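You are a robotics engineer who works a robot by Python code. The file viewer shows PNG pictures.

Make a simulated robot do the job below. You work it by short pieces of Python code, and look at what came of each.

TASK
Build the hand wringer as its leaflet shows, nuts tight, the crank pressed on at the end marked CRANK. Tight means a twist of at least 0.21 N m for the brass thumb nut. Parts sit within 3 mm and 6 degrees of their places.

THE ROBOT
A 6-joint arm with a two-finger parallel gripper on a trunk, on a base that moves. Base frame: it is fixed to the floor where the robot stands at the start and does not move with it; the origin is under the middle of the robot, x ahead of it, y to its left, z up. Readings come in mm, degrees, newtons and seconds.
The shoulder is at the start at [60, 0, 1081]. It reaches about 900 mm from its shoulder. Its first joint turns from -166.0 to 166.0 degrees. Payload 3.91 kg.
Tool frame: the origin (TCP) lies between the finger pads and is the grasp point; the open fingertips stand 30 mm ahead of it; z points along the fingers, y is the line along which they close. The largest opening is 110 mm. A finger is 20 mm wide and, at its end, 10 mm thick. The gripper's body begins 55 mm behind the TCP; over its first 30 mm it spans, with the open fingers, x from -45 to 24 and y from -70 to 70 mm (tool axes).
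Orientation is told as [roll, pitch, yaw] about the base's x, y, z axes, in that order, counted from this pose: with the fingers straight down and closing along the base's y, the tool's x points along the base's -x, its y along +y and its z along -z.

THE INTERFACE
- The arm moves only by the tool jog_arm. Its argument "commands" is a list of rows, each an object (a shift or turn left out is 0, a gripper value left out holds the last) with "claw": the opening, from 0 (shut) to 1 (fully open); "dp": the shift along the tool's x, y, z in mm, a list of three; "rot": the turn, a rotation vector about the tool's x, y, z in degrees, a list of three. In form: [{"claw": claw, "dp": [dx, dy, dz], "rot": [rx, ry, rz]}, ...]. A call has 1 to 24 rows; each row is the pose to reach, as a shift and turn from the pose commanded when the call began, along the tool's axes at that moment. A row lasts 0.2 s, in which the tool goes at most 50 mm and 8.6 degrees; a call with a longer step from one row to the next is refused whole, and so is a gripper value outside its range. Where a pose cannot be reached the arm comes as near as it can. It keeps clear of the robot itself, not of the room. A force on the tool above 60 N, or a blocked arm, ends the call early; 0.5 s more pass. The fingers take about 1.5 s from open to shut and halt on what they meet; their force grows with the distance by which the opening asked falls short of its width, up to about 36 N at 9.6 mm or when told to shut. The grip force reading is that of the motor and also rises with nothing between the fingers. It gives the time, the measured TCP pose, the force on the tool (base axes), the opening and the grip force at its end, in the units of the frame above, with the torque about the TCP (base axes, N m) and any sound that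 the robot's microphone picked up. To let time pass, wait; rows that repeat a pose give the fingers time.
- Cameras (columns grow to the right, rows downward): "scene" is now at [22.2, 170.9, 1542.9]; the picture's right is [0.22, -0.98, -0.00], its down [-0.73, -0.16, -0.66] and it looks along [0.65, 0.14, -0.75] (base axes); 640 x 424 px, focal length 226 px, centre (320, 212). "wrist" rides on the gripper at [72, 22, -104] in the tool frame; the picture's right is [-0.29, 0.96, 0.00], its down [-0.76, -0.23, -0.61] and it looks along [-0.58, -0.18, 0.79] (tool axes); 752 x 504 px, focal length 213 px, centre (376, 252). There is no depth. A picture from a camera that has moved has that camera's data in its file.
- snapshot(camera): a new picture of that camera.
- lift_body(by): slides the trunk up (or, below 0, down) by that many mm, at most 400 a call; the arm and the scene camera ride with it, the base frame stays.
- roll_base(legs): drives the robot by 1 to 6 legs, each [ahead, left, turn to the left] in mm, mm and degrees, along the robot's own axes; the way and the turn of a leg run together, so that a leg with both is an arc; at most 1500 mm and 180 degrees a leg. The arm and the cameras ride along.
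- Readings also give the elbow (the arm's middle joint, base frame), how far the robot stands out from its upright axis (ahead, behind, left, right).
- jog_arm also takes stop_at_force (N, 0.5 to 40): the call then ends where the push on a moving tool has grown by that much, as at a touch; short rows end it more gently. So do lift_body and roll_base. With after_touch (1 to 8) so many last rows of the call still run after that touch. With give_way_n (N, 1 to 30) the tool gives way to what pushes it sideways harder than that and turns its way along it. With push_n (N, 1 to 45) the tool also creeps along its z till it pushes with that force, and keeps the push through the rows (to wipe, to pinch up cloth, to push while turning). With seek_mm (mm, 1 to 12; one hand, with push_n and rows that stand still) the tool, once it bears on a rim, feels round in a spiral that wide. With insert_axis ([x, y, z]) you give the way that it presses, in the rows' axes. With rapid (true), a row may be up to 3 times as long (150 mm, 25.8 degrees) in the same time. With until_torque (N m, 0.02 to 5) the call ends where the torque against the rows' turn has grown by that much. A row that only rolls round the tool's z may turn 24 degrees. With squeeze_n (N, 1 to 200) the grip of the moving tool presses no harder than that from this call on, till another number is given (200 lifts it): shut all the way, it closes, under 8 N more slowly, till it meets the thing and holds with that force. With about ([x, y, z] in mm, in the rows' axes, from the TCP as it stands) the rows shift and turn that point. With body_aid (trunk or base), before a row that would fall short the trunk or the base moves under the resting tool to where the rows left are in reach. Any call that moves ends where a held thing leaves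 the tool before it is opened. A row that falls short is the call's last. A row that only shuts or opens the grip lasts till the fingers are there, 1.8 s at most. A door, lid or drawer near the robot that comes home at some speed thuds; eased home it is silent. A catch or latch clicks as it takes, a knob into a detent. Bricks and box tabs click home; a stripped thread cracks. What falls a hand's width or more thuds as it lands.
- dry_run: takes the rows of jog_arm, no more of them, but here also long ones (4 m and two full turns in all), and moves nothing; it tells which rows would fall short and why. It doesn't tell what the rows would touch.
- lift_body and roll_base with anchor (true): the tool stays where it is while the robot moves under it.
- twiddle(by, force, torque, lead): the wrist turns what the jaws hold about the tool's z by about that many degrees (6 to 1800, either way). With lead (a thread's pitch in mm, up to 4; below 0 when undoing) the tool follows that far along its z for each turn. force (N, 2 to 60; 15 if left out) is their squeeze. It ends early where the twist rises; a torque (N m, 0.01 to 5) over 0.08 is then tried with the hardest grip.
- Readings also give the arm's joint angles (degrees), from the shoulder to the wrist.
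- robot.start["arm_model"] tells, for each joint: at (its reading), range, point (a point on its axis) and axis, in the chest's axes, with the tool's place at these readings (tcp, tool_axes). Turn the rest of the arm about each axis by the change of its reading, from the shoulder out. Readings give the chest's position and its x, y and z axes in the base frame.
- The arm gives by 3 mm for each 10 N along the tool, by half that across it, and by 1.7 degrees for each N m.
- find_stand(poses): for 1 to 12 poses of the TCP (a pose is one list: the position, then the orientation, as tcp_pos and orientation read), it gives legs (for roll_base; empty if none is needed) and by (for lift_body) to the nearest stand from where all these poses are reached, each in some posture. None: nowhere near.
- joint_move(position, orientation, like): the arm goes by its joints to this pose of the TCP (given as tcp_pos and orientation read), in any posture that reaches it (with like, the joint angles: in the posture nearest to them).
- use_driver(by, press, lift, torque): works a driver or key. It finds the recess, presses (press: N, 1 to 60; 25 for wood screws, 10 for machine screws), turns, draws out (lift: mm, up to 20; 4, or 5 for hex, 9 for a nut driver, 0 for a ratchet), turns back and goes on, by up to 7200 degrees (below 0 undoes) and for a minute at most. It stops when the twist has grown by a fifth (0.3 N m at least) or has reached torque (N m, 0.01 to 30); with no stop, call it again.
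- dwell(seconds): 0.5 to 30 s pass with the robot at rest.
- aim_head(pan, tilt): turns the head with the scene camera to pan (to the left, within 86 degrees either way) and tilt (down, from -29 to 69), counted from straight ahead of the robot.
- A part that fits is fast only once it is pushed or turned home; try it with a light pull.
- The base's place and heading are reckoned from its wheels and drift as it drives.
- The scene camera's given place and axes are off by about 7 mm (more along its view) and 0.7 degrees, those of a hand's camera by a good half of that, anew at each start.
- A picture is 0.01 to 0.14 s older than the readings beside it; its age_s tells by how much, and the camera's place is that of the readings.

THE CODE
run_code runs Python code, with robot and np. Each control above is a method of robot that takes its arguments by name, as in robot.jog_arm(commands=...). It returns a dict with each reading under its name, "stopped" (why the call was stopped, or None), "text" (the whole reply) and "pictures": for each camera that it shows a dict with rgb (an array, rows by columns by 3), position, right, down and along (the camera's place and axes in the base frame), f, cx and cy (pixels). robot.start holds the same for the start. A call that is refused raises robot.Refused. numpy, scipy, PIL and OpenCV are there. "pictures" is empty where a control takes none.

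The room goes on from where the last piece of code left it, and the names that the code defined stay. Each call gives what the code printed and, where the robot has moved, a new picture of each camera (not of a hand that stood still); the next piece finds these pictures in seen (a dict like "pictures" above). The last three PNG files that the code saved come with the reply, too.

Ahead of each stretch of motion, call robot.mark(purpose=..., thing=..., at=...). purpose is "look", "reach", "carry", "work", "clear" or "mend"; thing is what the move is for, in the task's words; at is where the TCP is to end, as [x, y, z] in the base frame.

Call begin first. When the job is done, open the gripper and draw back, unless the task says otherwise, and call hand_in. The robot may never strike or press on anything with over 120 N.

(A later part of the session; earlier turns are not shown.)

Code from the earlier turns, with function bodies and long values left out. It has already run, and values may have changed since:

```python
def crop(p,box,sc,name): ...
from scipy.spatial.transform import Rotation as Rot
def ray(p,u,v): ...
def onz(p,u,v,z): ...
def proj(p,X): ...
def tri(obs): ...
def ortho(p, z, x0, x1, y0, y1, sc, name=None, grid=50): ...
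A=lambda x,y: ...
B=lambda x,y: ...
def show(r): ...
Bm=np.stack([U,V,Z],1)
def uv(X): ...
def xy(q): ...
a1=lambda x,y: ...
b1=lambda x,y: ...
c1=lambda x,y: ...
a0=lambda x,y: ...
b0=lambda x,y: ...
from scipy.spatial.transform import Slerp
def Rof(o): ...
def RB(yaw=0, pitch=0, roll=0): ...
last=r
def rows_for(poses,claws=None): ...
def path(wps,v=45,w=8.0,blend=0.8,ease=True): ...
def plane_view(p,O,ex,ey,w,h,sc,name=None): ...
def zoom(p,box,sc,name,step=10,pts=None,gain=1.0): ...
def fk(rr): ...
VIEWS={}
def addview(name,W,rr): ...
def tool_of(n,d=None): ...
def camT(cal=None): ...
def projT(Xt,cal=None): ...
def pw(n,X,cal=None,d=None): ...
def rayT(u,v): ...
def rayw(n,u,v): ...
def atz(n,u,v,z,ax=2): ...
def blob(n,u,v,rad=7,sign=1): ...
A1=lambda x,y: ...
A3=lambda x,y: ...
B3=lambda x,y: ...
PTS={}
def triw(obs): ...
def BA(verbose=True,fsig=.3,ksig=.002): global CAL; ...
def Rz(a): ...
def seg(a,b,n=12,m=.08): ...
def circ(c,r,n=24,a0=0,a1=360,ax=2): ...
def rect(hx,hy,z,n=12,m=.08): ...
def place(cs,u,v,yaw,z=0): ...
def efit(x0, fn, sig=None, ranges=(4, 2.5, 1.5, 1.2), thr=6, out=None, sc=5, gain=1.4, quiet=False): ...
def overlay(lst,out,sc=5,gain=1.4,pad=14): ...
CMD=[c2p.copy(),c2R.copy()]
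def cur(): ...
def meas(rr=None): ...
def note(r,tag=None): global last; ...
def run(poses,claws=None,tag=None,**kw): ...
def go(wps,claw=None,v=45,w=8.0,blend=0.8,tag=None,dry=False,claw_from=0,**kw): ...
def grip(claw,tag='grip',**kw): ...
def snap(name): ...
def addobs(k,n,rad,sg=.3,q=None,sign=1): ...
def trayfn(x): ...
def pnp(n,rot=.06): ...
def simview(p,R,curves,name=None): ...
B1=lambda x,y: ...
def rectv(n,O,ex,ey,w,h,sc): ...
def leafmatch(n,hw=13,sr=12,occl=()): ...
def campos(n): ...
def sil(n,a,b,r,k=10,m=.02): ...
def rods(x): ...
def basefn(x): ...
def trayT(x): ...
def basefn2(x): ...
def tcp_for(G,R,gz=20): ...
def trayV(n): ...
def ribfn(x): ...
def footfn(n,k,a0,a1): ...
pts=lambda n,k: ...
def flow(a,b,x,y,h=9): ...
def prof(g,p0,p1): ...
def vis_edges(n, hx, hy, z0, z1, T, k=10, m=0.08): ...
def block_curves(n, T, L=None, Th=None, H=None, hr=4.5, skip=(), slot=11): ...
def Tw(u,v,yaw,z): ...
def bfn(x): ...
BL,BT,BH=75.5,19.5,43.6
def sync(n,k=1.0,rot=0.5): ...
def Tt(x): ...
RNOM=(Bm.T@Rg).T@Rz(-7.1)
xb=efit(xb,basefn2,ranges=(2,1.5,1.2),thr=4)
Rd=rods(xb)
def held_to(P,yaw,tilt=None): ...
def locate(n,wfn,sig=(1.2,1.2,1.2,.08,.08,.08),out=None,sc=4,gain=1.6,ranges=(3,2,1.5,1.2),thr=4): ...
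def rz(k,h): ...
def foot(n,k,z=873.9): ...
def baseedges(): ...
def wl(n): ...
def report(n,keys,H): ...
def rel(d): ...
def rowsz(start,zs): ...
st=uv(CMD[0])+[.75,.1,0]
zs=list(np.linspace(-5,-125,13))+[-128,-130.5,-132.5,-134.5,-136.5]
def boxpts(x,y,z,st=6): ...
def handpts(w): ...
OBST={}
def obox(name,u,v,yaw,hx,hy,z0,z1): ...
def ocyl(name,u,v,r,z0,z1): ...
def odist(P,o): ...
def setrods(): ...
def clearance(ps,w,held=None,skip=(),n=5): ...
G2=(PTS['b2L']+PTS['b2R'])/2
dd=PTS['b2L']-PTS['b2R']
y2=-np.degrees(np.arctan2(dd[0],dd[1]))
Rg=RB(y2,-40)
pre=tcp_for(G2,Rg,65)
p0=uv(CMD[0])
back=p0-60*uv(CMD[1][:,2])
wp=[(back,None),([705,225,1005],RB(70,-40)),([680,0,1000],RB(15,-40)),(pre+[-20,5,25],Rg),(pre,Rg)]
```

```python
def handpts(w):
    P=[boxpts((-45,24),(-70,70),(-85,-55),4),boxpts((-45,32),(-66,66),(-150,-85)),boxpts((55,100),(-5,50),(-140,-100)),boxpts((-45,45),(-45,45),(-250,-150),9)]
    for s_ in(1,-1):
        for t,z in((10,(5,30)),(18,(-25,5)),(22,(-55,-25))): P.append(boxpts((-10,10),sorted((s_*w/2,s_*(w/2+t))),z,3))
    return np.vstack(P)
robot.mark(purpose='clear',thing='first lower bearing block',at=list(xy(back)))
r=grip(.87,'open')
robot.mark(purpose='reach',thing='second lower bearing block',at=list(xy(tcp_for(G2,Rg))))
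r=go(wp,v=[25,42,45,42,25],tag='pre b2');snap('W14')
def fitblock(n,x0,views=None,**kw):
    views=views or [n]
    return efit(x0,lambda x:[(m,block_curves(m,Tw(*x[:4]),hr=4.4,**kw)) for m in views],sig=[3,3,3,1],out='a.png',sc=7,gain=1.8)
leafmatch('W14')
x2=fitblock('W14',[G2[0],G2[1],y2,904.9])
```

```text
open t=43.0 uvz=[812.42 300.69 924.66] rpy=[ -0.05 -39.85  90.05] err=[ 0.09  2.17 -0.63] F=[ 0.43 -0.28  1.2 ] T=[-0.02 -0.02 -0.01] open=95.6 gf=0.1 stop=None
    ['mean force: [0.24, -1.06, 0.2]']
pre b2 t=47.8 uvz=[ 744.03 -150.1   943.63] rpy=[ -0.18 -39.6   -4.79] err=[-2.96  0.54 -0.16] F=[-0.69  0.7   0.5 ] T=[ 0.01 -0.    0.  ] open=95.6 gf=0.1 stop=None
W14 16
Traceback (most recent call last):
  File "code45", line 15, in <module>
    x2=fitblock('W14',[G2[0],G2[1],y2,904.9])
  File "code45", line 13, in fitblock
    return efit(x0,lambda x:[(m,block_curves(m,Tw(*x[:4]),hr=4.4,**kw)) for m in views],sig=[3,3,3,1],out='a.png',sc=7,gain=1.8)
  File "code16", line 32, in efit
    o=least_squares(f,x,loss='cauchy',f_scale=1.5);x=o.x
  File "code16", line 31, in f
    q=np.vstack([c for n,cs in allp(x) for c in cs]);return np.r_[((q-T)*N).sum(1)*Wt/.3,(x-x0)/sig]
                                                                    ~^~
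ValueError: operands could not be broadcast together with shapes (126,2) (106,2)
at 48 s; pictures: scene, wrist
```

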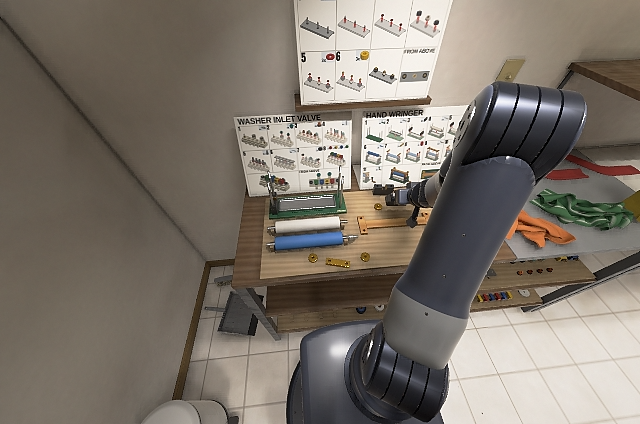

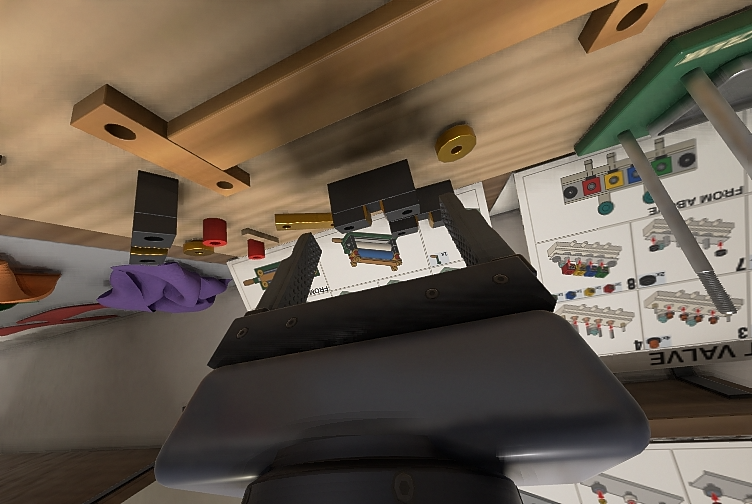

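```python
def block_local(n,T0,L=None,Th=None,H=None,hr=4.4,skip=(),slot=11):
    L=L or BL;Th=Th or BT;H=H or BH
    E=vis_edges(n,Th/2,L/2,-H,0,T0);cs=[]
    for k,c in E.items():
        if k in skip: continue
        if k[0]=='x' and k[2] and slot: cs+=[seg((c[0,0],s_*slot,0),(c[0,0],s_*L/2,0),6) for s_ in(1,-1)]
        else: cs.append(c)
    return cs+[circ((0,s_*27,0),hr,16) for s_ in(1,-1)]
def fitblock(views,x0,out='a.png',**kw):
    loc={m:block_local(m,Tw(*x0[:4]),**kw) for m in views}
    return efit(x0,lambda x:[(m,[Tw(*x[:4])(c) for c in loc[m]]) for m in views],sig=[3,3,3,.5],out=out,sc=7,gain=1.8)
def fitheld(n,x0,out='a.png',sig=(3,3,3,1,1,1),**kw):
    loc=block_local(n+'@T',Tt(np.array(x0,float)),**kw)
    return efit(x0,lambda x:[(n+'@T',[Tt(x)(c) for c in loc])],sig=sig,out=out,sc=7,gain=1.8)
for k,rad in [('barRN',22),('barRF',11),('b2R',7),('b4L',12)]: addobs(k,'W14',rad,sg=.4)
BA(False);print(VIEWS['W14']['d'],tool_of('W14')[0],PTS['b2R'],PTS['b2L'],PTS['fb2L'])
x2=fitblock(['W14','W3'],[G2[0],G2[1],y2,904.9])
zoom(VIEWS['W14'],(560,0,752,330),4,'b.png',gain=1.5,pts=np.vstack([pw('W14',circ(rz(k,z),4,16)) for k in('RN','RF') for z in(874,1028.3)]));
```

```text
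barRN W14 [120.2 131.8] [0.4 2.5]
barRF W14 [224.7 185.1] [-0.4  1.5]
b2R W14 [349.1 228.1] [-0.6  1. ]
b4L W14 [153.6 238.8] [0.2 1.3]
CAL [5.513, 0.741, -5.609, -0.72, 0.191, 0.175, -0.032, -0.0] sd [0.3, 0.265, 0.42, 0.038, 0.044, 0.043, 0.215, 0.0] cost 32.52392445134878 184
[-0.15  0.54 -0.07  0.02 -0.02  0.04] [ 743.32 -149.39  943.72] [ 786.26 -181.59  905.54] [ 790.9  -127.8   905.56] [ 782.64 -116.43  861.71]
fit [ 788.76 -154.62   -4.83  905.5 ] n 225 / 232 med 0.17 sd [0.1  0.03 0.12 0.07]
at 48 s; pictures: a.png, b.png
```

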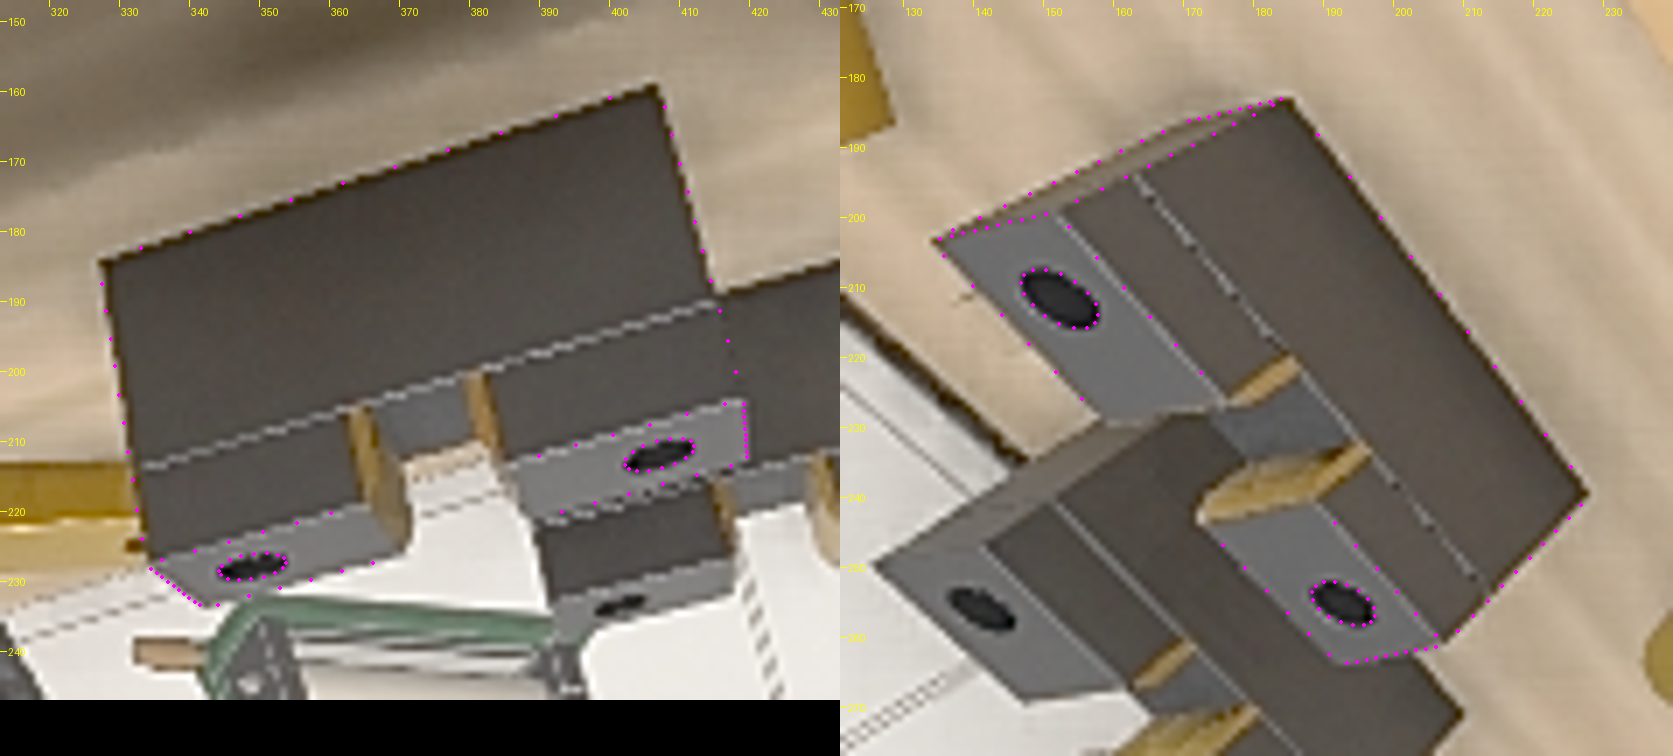

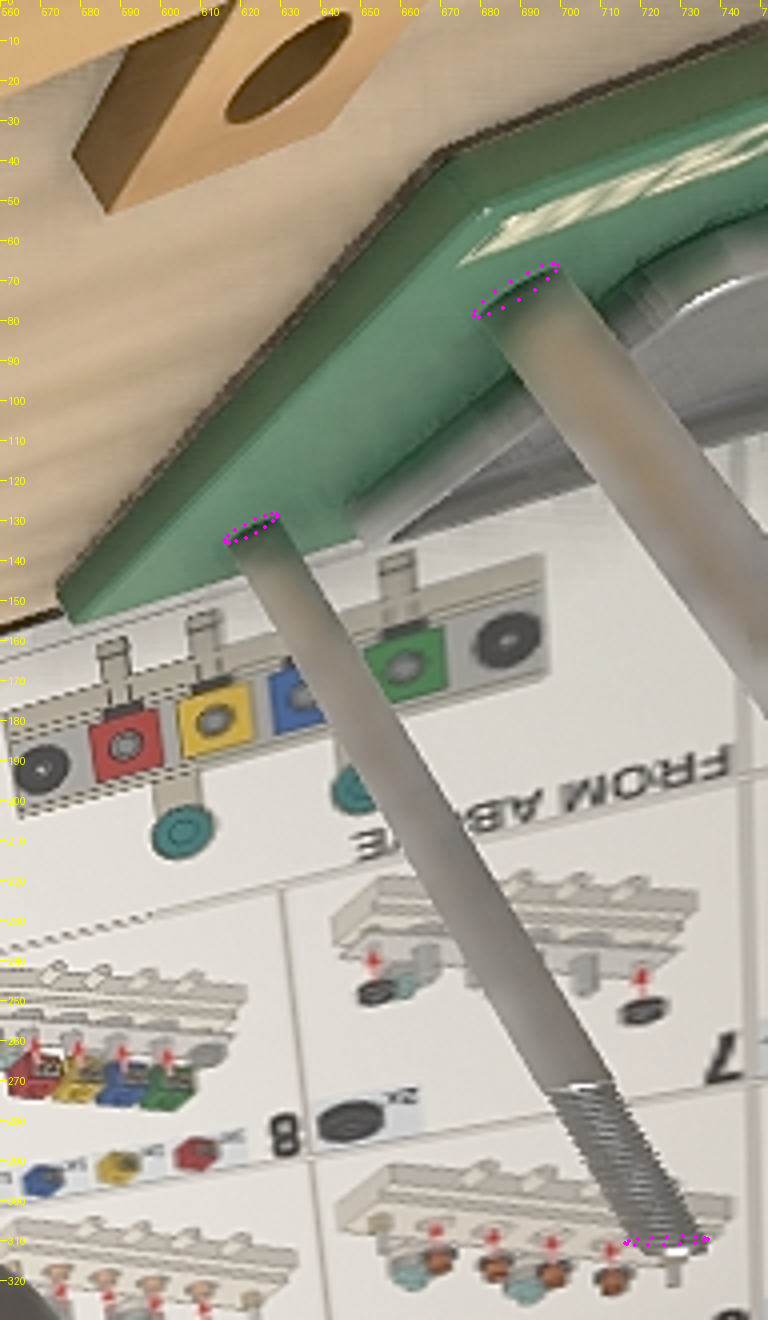

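```python
def basefn3(x):
    Rd_=rods(x);z=lambda k,h:Rd_[k]+[0,0,h]
    return basefn2(x)+[('W14',sil('W14',z('RF',880),z('RF',995),x[8],14)+sil('W14',z('RN',880),z('RN',900),x[8],8)),
      ('W12',sum([sil('W12',z(k,885),z(k,995),x[8],10)+sil('W12',z(k,1000),z(k,1026),x[8],8) for k in('LN','LF')],[]))]
xb=efit(xb,basefn3,ranges=(2,1.5,1.2),thr=4);Rd=rods(xb);print(Rd);ZT=xb[5];setrods()
LC=(Rd['LN']+Rd['LF'])/2;RC=(Rd['RN']+Rd['RF'])/2;YB=xb[2]
sync('W14',.85)
G2=np.array([x2[0],x2[1],894.5]);Rg=RB(x2[2],-40)
r=go([(tcp_for(G2,Rg),Rg)],v=22,blend=.6,tag='in b2')
r=grip(0);snap('W15')
xh=fitheld('W15',[-7.1,0,12,0,0,0])
```

```text
fit [ 810.9   189.09   -0.17  243.72  874.41 1030.49   98.18  289.31    3.95] n 358 / 376 med 0.18 sd [0.03 0.07 0.01 0.14 0.14 0.03 0.15 0.2  0.02]
{'RN': array([783.54,  67.31,   0.  ]), 'RF': array([837.54,  67.15,   0.  ]), 'LN': array([784.26, 311.04,   0.  ]), 'LF': array([838.26, 310.87,   0.  ])}
in b2 t=49.0 uvz=[ 776.74 -153.54  908.75] rpy=[ -0.23 -40.04  -4.7 ] err=[ 0.79  0.   -1.07] F=[ 0.24  0.34 -0.2 ] T=[ 0.    0.01 -0.01] open=95.6 gf=0.0 stop=None
grip t=50.2 uvz=[ 776.9  -153.35  909.2 ] rpy=[ -0.18 -39.94  -4.81] err=[ 0.95  0.19 -0.62] F=[-0.8  -0.65  0.2 ] T=[-0.   -0.03  0.01] open=75.7 gf=35.9 stop=None
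    ['mean force: [-0.08, -0.14, 0.18]']
fit [-6.35 -0.05  9.72 -1.29 -0.78 -0.63] n 105 / 106 med 0.17 sd [0.14 0.05 0.2  0.32 0.24 0.22]
at 50 s; pictures: scene, wrist, a.png
```

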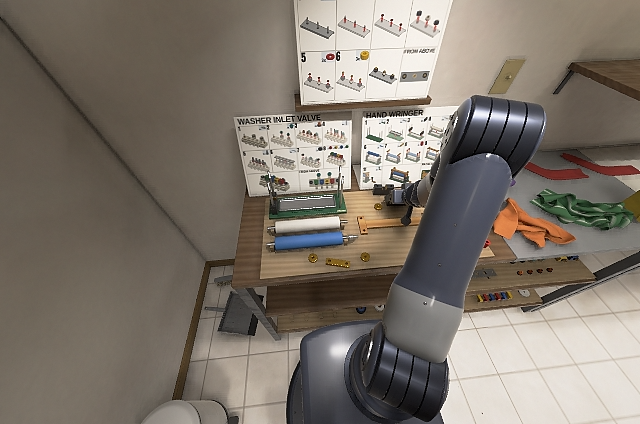

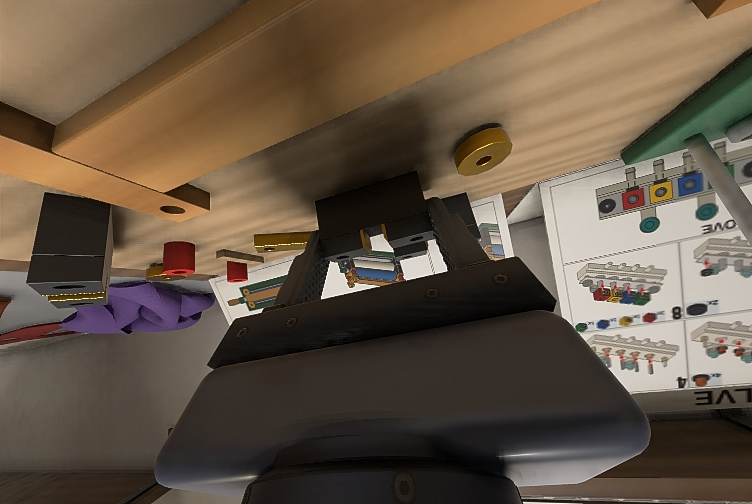

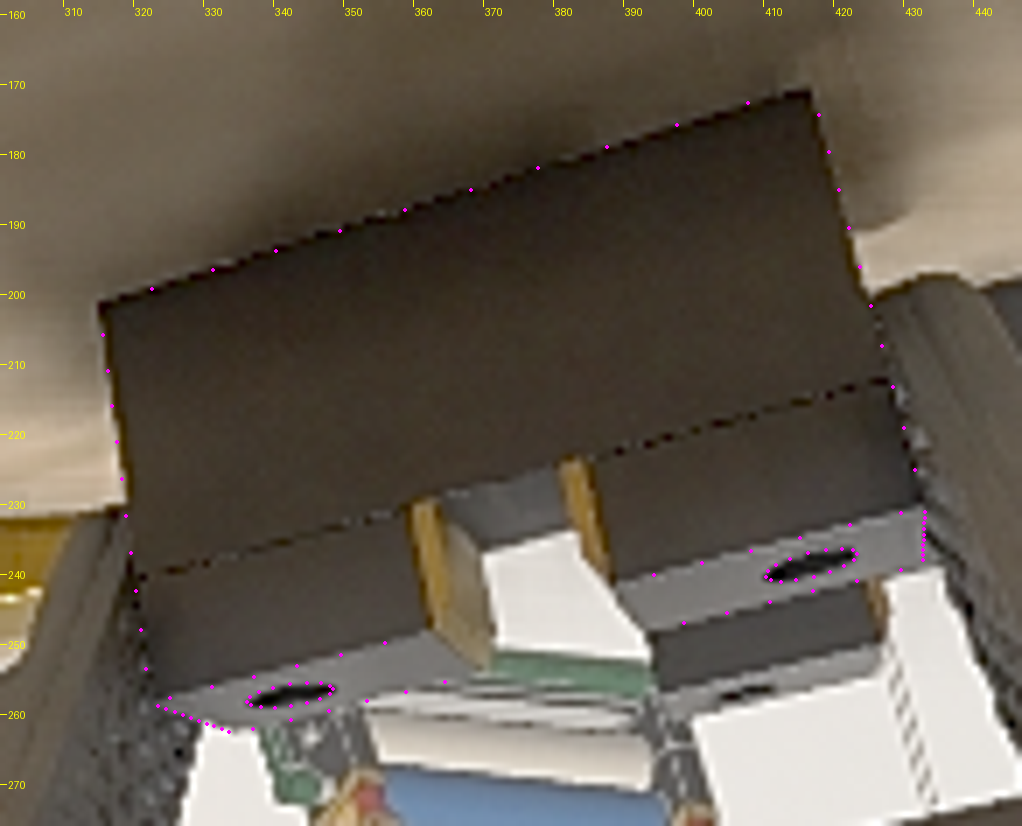

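```python
leafmatch('W15');VIEWS['W15']['d']=pnp('W15')*.5;sync('W15',.7)
HP=np.array([-6.6,0,10.0]);HR=Rot.from_rotvec([-.2,-.2,0],degrees=True).as_matrix()@RNOM
def heldpts(hx,hy,H): return boxpts((-hx,hx),(-hy,hy),(-H,0),4)@HR.T+HP
del OBST['b2']
wp=[held_to([788,-154,965],-3),held_to([800,-40,1095],62),held_to(RC+[0,0,ZT+44+22],90+YB),held_to(RC+[0,0,ZT+44+9],90+YB)]
clearance(path(wp,[30,42,40,12]),76,heldpts(10,38,44),skip=('mat',))
assert go(wp,dry=True)
robot.mark(purpose='carry',thing='second lower bearing block',at=list(xy(held_to(RC+[0,0,919],90+YB)[0])))
r=go(wp,v=[30,42,40,12],tag='hover b2');snap('W16')
def wr(n):
    return sum([sil(n,rz(k,885),rz(k,995),3.93,14)+sil(n,rz(k,1000),rz(k,1027),3.93,10)+[foot(n,k,874.5)] for k in('RN','RF')],[])
leafmatch('W16')
d=locate('W16',wr,out='b.png')
xh=fitheld('W16',[*HP,0,0,0])
report('W16',('RN','RF'),44);
```

```text
W15 11
clear [('rodRN', (9.5, 0.97)), ('rodRF', (9.5, 0.97)), ('b3', (33.3, 0.0)), ('bar', (40.6, 0.0)), ('b4', (70.4, 0.0))]
15 every row is in reach
hover b2 t=54.2 uvz=[ 812.66   56.4  1087.53] rpy=[ -0.2  -40.04  89.66] err=[2.19 0.64 0.58] F=[ 0.11 -0.26 -1.  ] T=[-0.01 -0.01 -0.01] open=75.7 gf=36.2 stop=None
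W16 15
fit [-0.52 -1.13 -0.51  0.07 -0.12  0.01] n 108 / 112 med 0.21 sd [0.15 0.35 0.46 0.11 0.05 0.07]
fit [-6.72 -0.02 10.13 -1.4   0.04 -0.82] n 103 / 106 med 0.15 sd [0.16 0.05 0.22 0.39 0.25 0.29]
hole - tip [array([ 1.16, -0.94,  9.06]), array([ 1.16, -1.09,  9.14])] tilt [-0.09 -0.25] tool [ 811.53   54.54 1086.99]
at 54 s; pictures: scene, wrist, b.png, a.png
```

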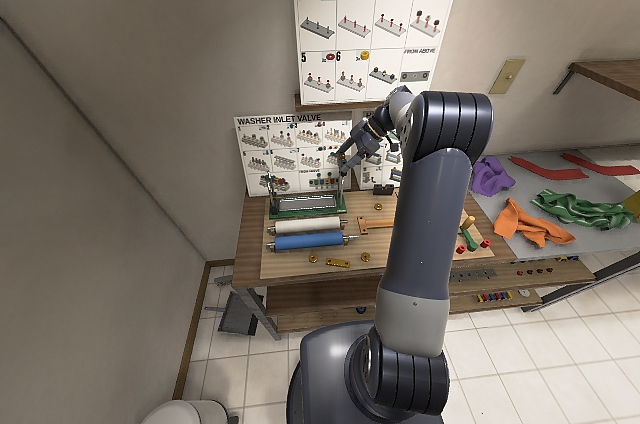

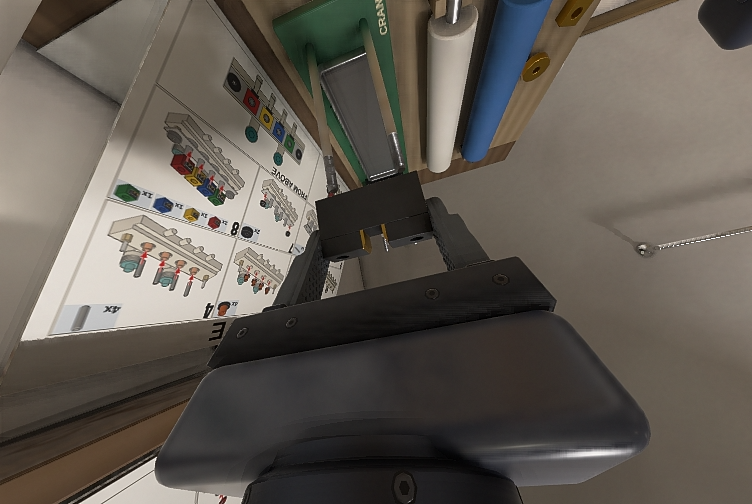

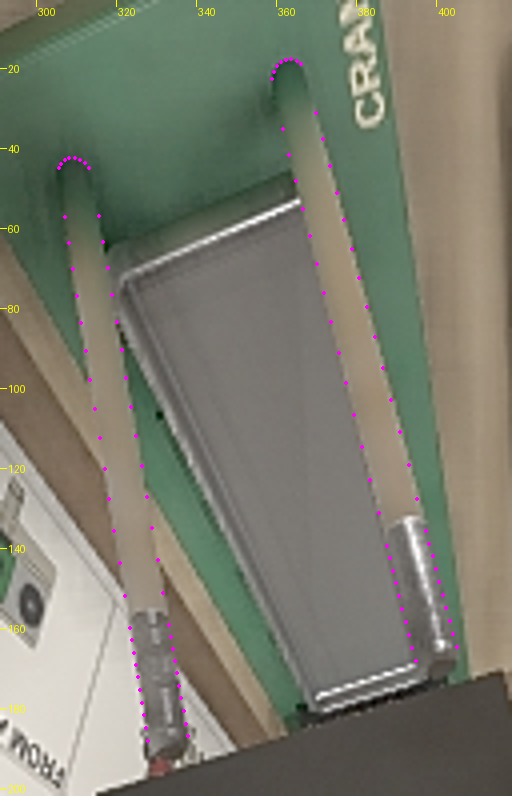

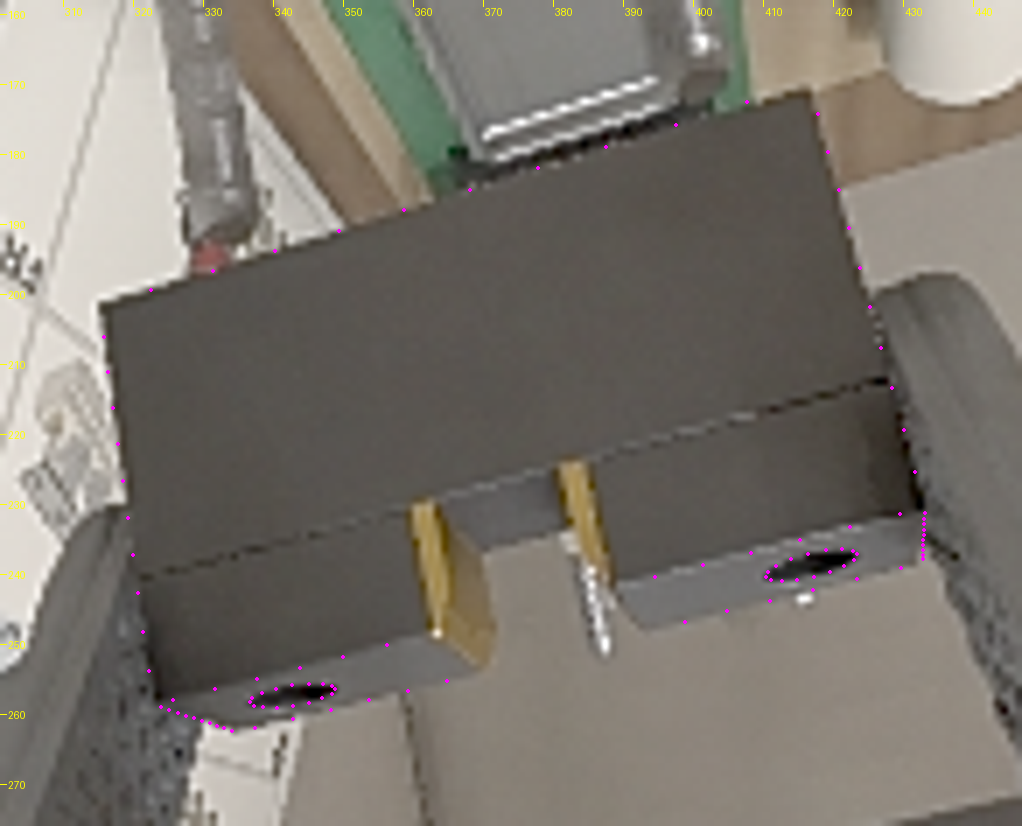

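```python
fitheld('W12',[-7.1,0,12,0,0,0],out=None)
st=uv(CMD[0])+[-.8,.7,0];print(st)
zs=[-2,-5,-7.5,-9.5,-11.5,-13.5,-16,-21,-31]
r=run(rowsz(st,zs),tag='enter b2',stop_at_force=6)
```

```text
fit [-6.99  0.07 12.45 -0.5   0.6  -0.34] n 103 / 106 med 0.14 sd [0.14 0.06 0.19 0.33 0.29 0.24]
[ 809.67   56.46 1086.94]
enter b2 t=56.1 uvz=[ 811.92   56.76 1077.96] rpy=[ -0.14 -40.03  89.64] err=[ 2.24  0.3  22.02] F=[ 0.54 -1.07 -0.2 ] T=[-0.01  0.03  0.  ] open=75.7 gf=35.6 stop=stopped in row 7: the force on the tool changed by as much as was asked; the commanded pose now lies on the row's line, as far along as the tool got
    ["stopped in row 7: the force on the tool changed by as much as was asked; the commanded pose now lies on the row's line, as far along as the tool got"]
at 56 s; pictures: scene, wrist
```

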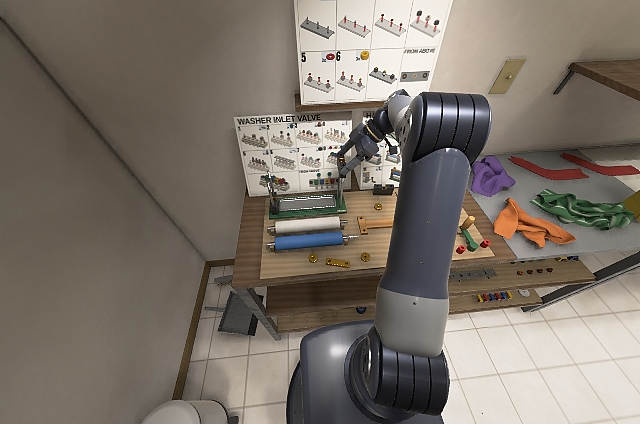

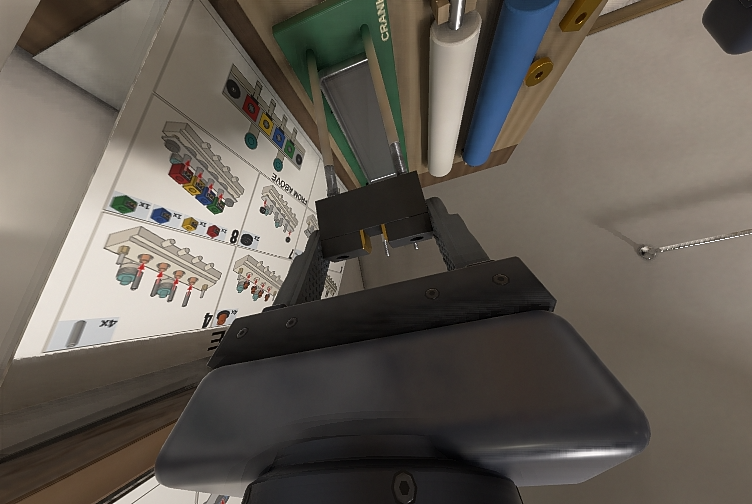

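```python
snap('W17');leafmatch('W17');print('pnp16',pnp('W16'),'pnp17',pnp('W17'))
def wr2(n):
    return sum([sil(n,rz(k,885),rz(k,995),3.93,14)+sil(n,rz(k,1000),rz(k,1022),3.93,10)+[foot(n,k,874.5)] for k in('RN','RF')],[])
d=locate('W17',wr2,out='b.png')
xh=fitheld('W17',[*HP,0,0,0],out=None)
report('W17',('RN','RF'),44)
p,R=tool_of('W17')
pts=np.vstack([pw('W17',c) for k in('RN','RF') for c in sil('W17',rz(k,990),rz(k,1028),3.93,10)]+[projT(circ((0,s_*27,-44),4.5,12)@HR.T+HP) for s_ in(1,-1)])
zoom(VIEWS['W17'],(305,130,435,265),9,'a.png',gain=1.6,pts=pts);
print(last['wrist_torque'],last['force'])
```

```text
W17 15
pnp16 [-0.17 -0.3   0.04 -0.03  0.03  0.02] pnp17 [ 0.06 -0.26  0.   -0.03  0.03  0.02]
fit [ 0.22 -0.44 -1.05 -0.01  0.05  0.  ] n 106 / 112 med 0.16 sd [0.1  0.23 0.37 0.07 0.04 0.07]
fit [-6.77 -0.02 10.2  -1.26  0.1  -0.7 ] n 100 / 106 med 0.15 sd [0.16 0.05 0.23 0.39 0.26 0.29]
hole - tip [array([ 1.34,  0.6 , -0.73]), array([ 1.34,  0.46, -0.8 ])] tilt [ 0.08 -0.15] tool [ 811.84   56.17 1077.15]
[-0.02, 0.02, 0.0] [0.9, -0.8, -0.2]
at 56 s; pictures: b.png, a.png
```

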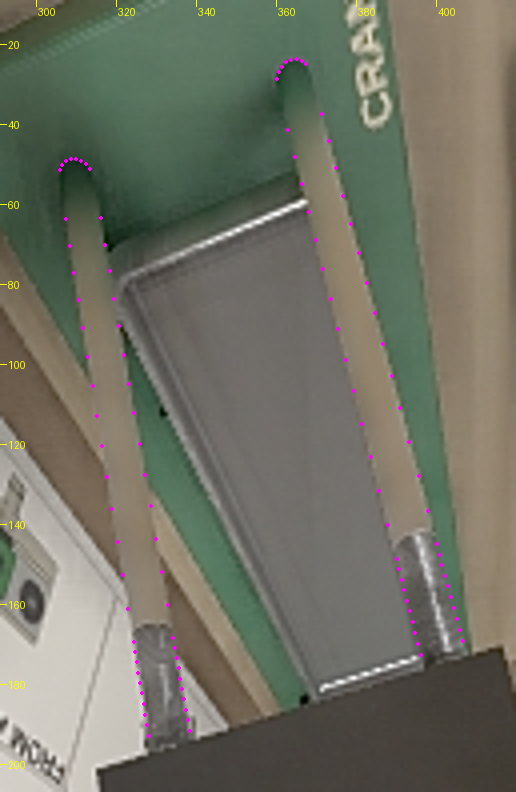

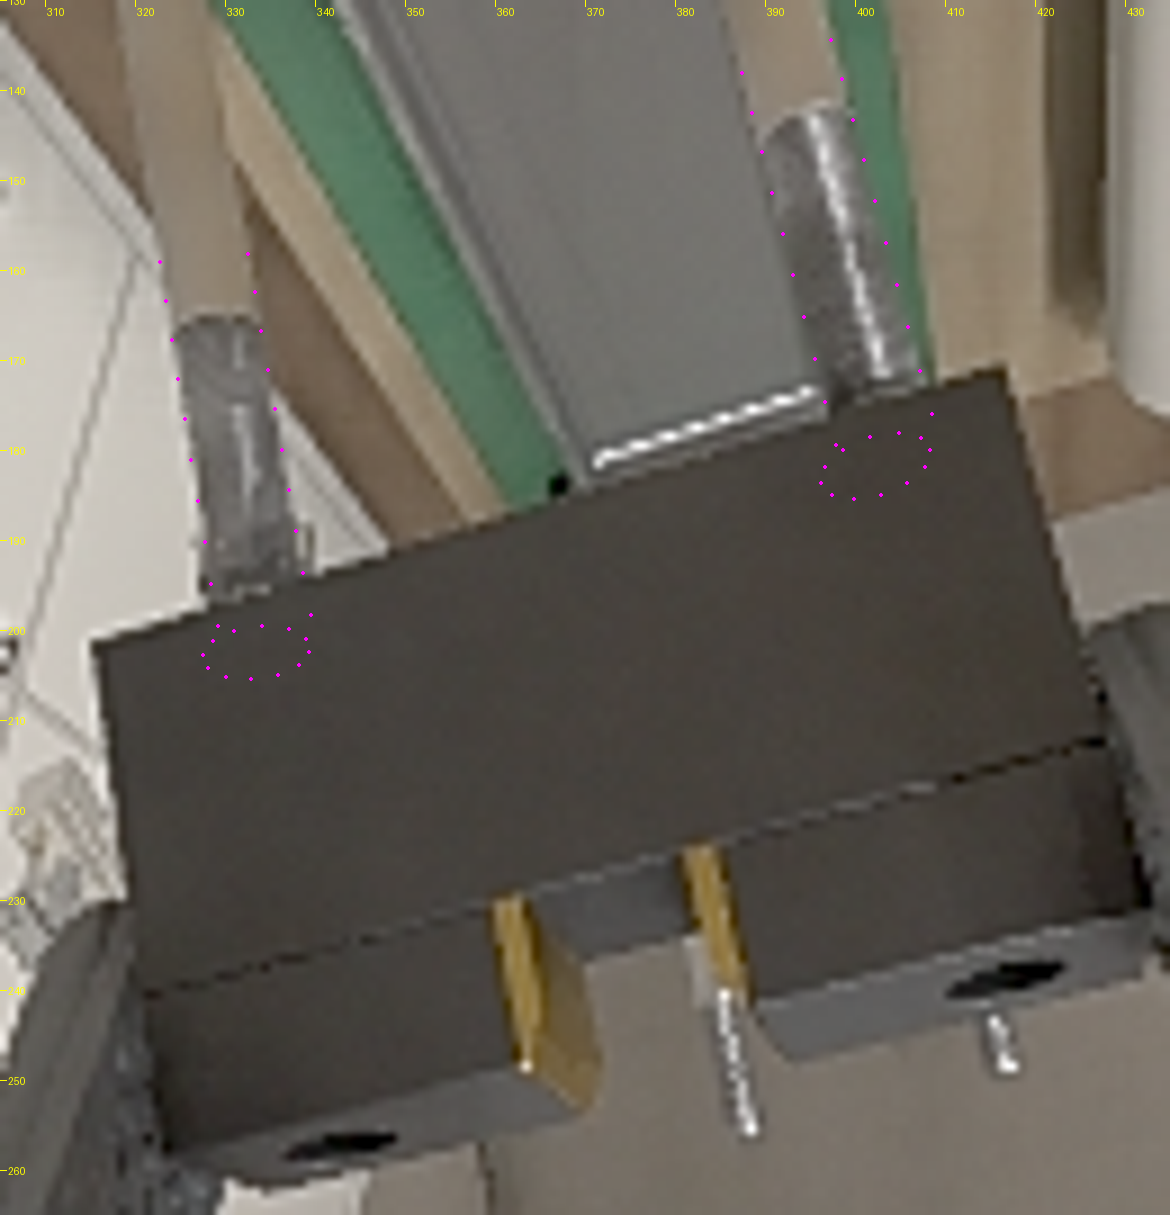

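```python
st=uv(CMD[0])+[-1.2,-.45,0];print(st)
zs=[.3,0,-1.5,-3,-5,-9,-16,-24]
r=run(rowsz(st,zs),tag='enter b2',stop_at_force=7)
```

```text
[ 810.72   56.31 1077.96]
enter b2 t=58.2 uvz=[ 810.91   56.42 1053.91] rpy=[ -0.21 -40.05  89.67] err=[ 0.19  0.1  -0.05] F=[-0.02 -0.32 -0.9 ] T=[-0.05 -0.    0.03] open=75.7 gf=35.9 stop=None
at 58 s; pictures: scene, wrist
```

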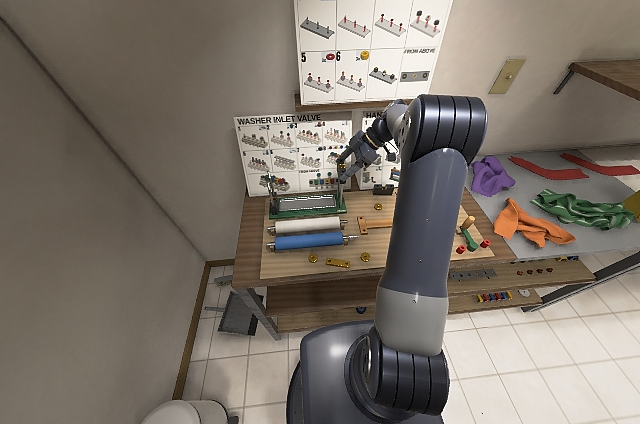

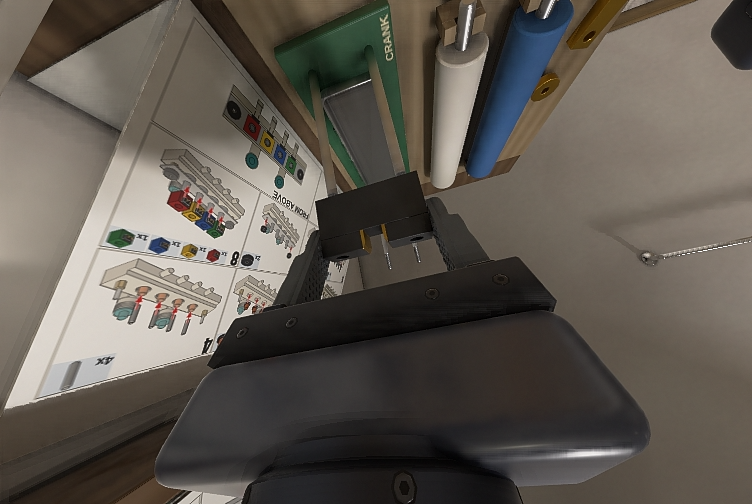

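```python
st=uv(CMD[0])
zs=list(np.linspace(-5,-123,13))+[-126,-128.5,-130.5,-132.5,-134.5]
clearance(rowsz(st,zs),76,skip=('mat',))
r=run(rowsz(st,zs),tag='seat b2',stop_at_force=8);snap('W18')
def rollerfn(views):
    def f(x):
        # u,v,yaw,z,r,L,raxle
        T=Tw(x[0],x[1],x[2],x[3]);P=lambda y:T(np.array([[0,y,0.]]))[0];out=[]
        for n,(y0,y1),ends,axs in views:
            cs=sil(n,P(y0),P(y1),x[4],14)
            for s_,a0,a1 in ends: cs.append(T(circ((0,s_*x[5]/2,0),x[4]-.6,10,a0,a1,ax=1)))
            for ya,yb in axs: cs+=sil(n,P(ya),P(yb),x[6],6)
            out.append((n,cs))
        return out
    return f
print(triw([('W1',*B1(228,752)),('W16',452.5,23)]),triw([('W1',*B1(255,577)),('W6',416.5,94)]))
zoom(VIEWS['W16'],(410,0,570,190),6,'a.png',gain=1.2);zoom(VIEWS['W1'],(490,55,730,190),6,'b.png',gain=1.2);
```

```text
clear [('base', (3.0, 0.94)), ('rollers', (3.7, 0.94)), ('rodRN', (6.7, 0.0)), ('rodRF', (7.3, 0.94)), ('b3', (39.4, 0.94))]
seat b2 t=59.4 uvz=[ 810.9    56.05 1048.89] rpy=[ -0.07 -39.93  89.6 ] err=[  0.19  -0.27 129.43] F=[ 0.66 -1.33 -0.6 ] T=[-0.03  0.03  0.01] open=75.7 gf=36.0 stop=stopped in row 3: the force on the tool changed by as much as was asked; the commanded pose now lies on the row's line, as far along as the tool got
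    ["stopped in row 3: the force on the tool changed by as much as was asked; the commanded pose now lies on the row's line, as far along as the tool got"]
[704.8   87.62 886.75] [639.58  85.82 891.09]
at 59 s; pictures: scene, wrist, a.png, b.png
```

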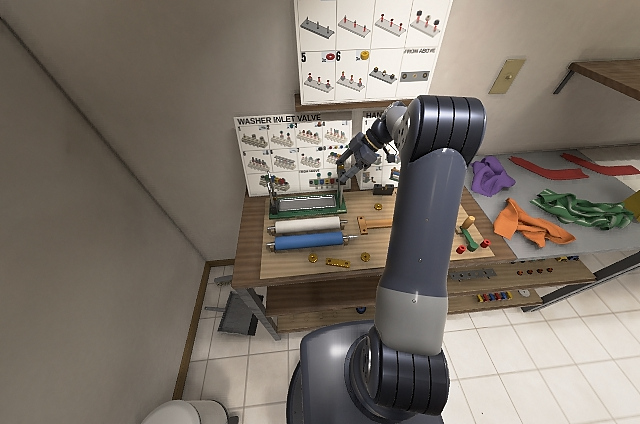

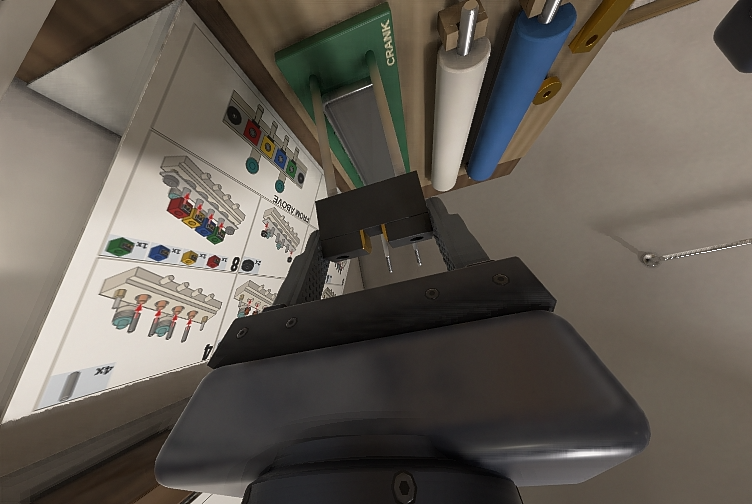

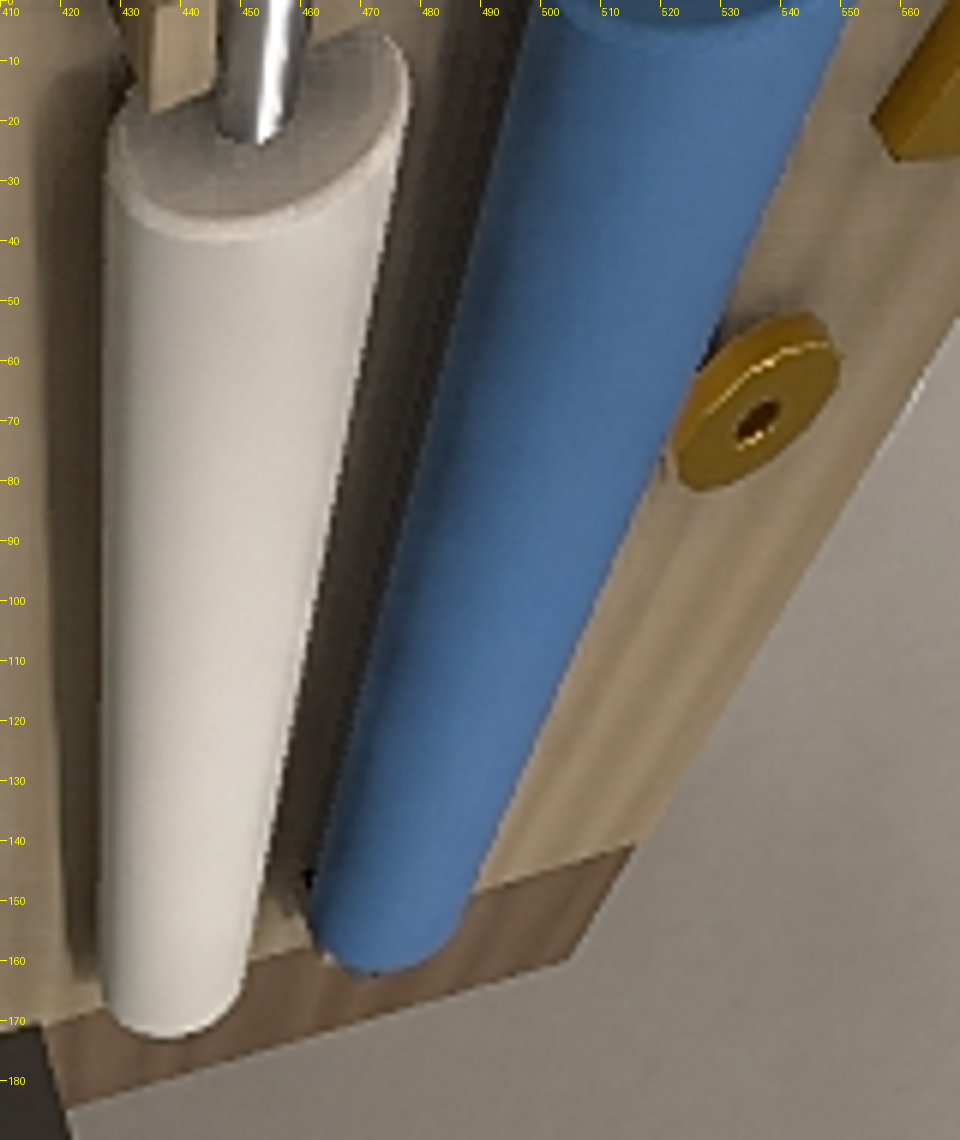

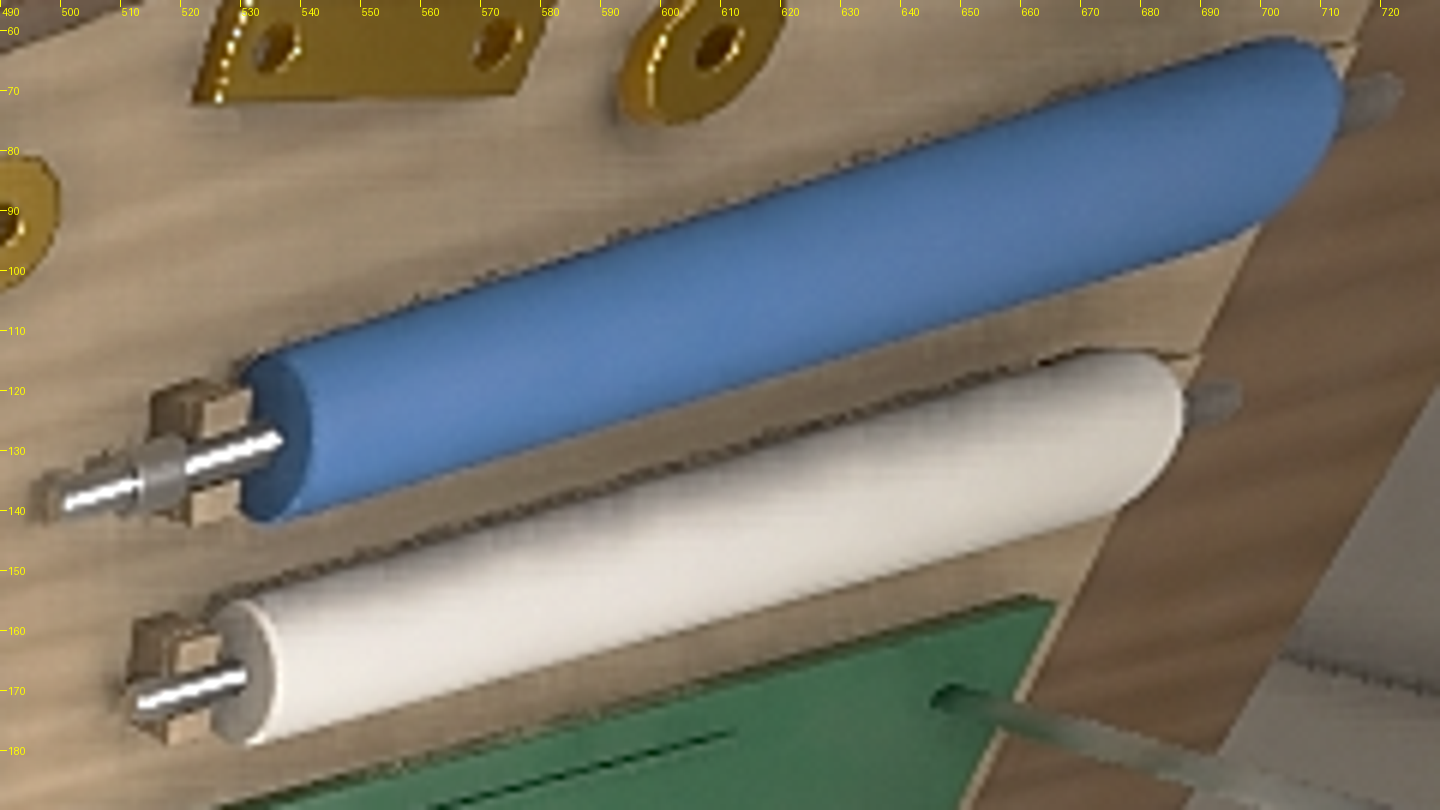

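```python
st=uv(CMD[0])+[.15,-.55,0]
zs=[.2,-1,-3,-6]+list(np.linspace(-14,-118,11))+[-121,-123.5,-125.5,-127.5,-129.5]
r=run(rowsz(st,zs),tag='seat b2',stop_at_force=10);snap('W18')
```

```text
seat b2 t=66.5 uvz=[810.31  55.5  922.83] rpy=[ -0.17 -40.05  89.58] err=[-0.75  0.01  3.44] F=[-0.47  0.18  0.  ] T=[-0.05 -0.02 -0.01] open=75.7 gf=35.7 stop=stopped in row 20: the force on the tool changed by as much as was asked; the commanded pose now lies on the row's line, as far along as the tool got
    ["stopped in row 20: the force on the tool changed by as much as was asked; the commanded pose now lies on the row's line, as far along as the tool got"]
at 67 s; pictures: scene, wrist
```

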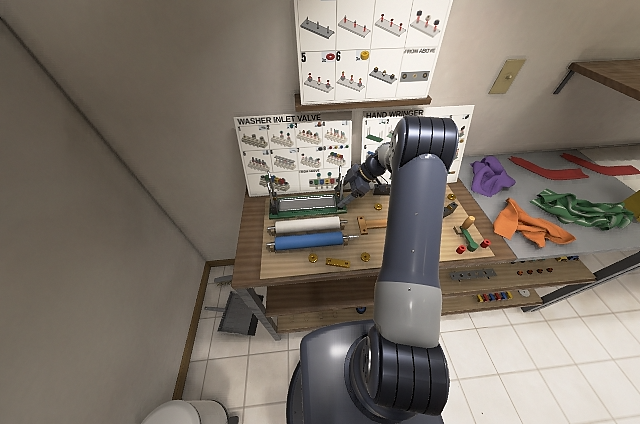

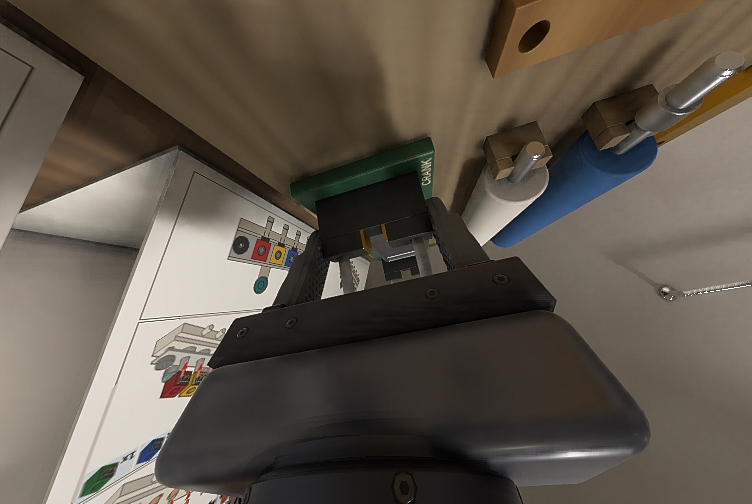

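```python
leafmatch('W18');BA(False)
def rollfn(spec):
    def f(x):
        T=Tw(x[0],x[1],x[2],x[3]);P=lambda y:T(np.array([[0,y,0.]]))[0];out=[]
        for n,(y0,y1),far,axs in spec:
            cs=sil(n,P(y0),P(y1),x[4],14)
            c=(campos(n)-P(0))@Rz(x[2]);a=np.degrees(np.arctan2(c[0],c[2]))  # circ(ax=1): e1=z,e2=x
            if far: cs.append(T(circ((0,far*(x[5]/2-1.2),0),x[4],12,a-65,a+65,ax=1)))
            for ya,yb in axs: cs+=sil(n,P(ya),P(yb),x[6],6)
            if axs and axs[0][0]<0: cs.append(T(circ((0,-x[5]/2,0),x[6],8,a-60,a+60,ax=1)))
            out.append((n,cs))
        return out
    return f
xw=efit([704.8,195,0,887,22,218,5.5],rollfn([('W1',(-100,100),1,[(-130,-112)]),('W16',(-100,100),1,[(-116,-110)]),('W18',(-100,-20),0,[(-132,-112)]),('W13',(30,100),1,[]),('W7',(-60,60),0,[])]),out='a.png',sc=3.5,ranges=(5,3,2,1.2))
xu=efit([640,195,0,887,22,218,5.5],rollfn([('W1',(-100,100),1,[(-130,-112)]),('W16',(-90,100),1,[]),('W6',(-100,-20),0,[(-128,-112)]),('W18',(-100,0),0,[(-120,-111)]),('W7',(-60,100),1,[])]),out='b.png',sc=3.5,ranges=(5,3,2,1.2))
zoom(VIEWS['W18'],(470,30,752,230),5,'c.png',gain=1.5);
```

```text
W18 3
CAL [5.499, 0.784, -5.824, -0.728, 0.197, 0.176, -0.071, -0.0] sd [0.265, 0.225, 0.334, 0.033, 0.036, 0.039, 0.203, 0.0] cost 36.17912259789919 272
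fit [705.44 194.71  -0.06 887.89  21.97 218.28   4.45] n 219 / 236 med 0.2 sd [0.06 0.11 0.03 0.07 0.03 0.19 0.08]
fit [639.94 194.73  -0.1  887.26  22.06 218.98   5.68] n 200 / 236 med 0.19 sd [0.05 0.1  0.03 0.06 0.03 0.18 0.07]
at 67 s; pictures: c.png
```

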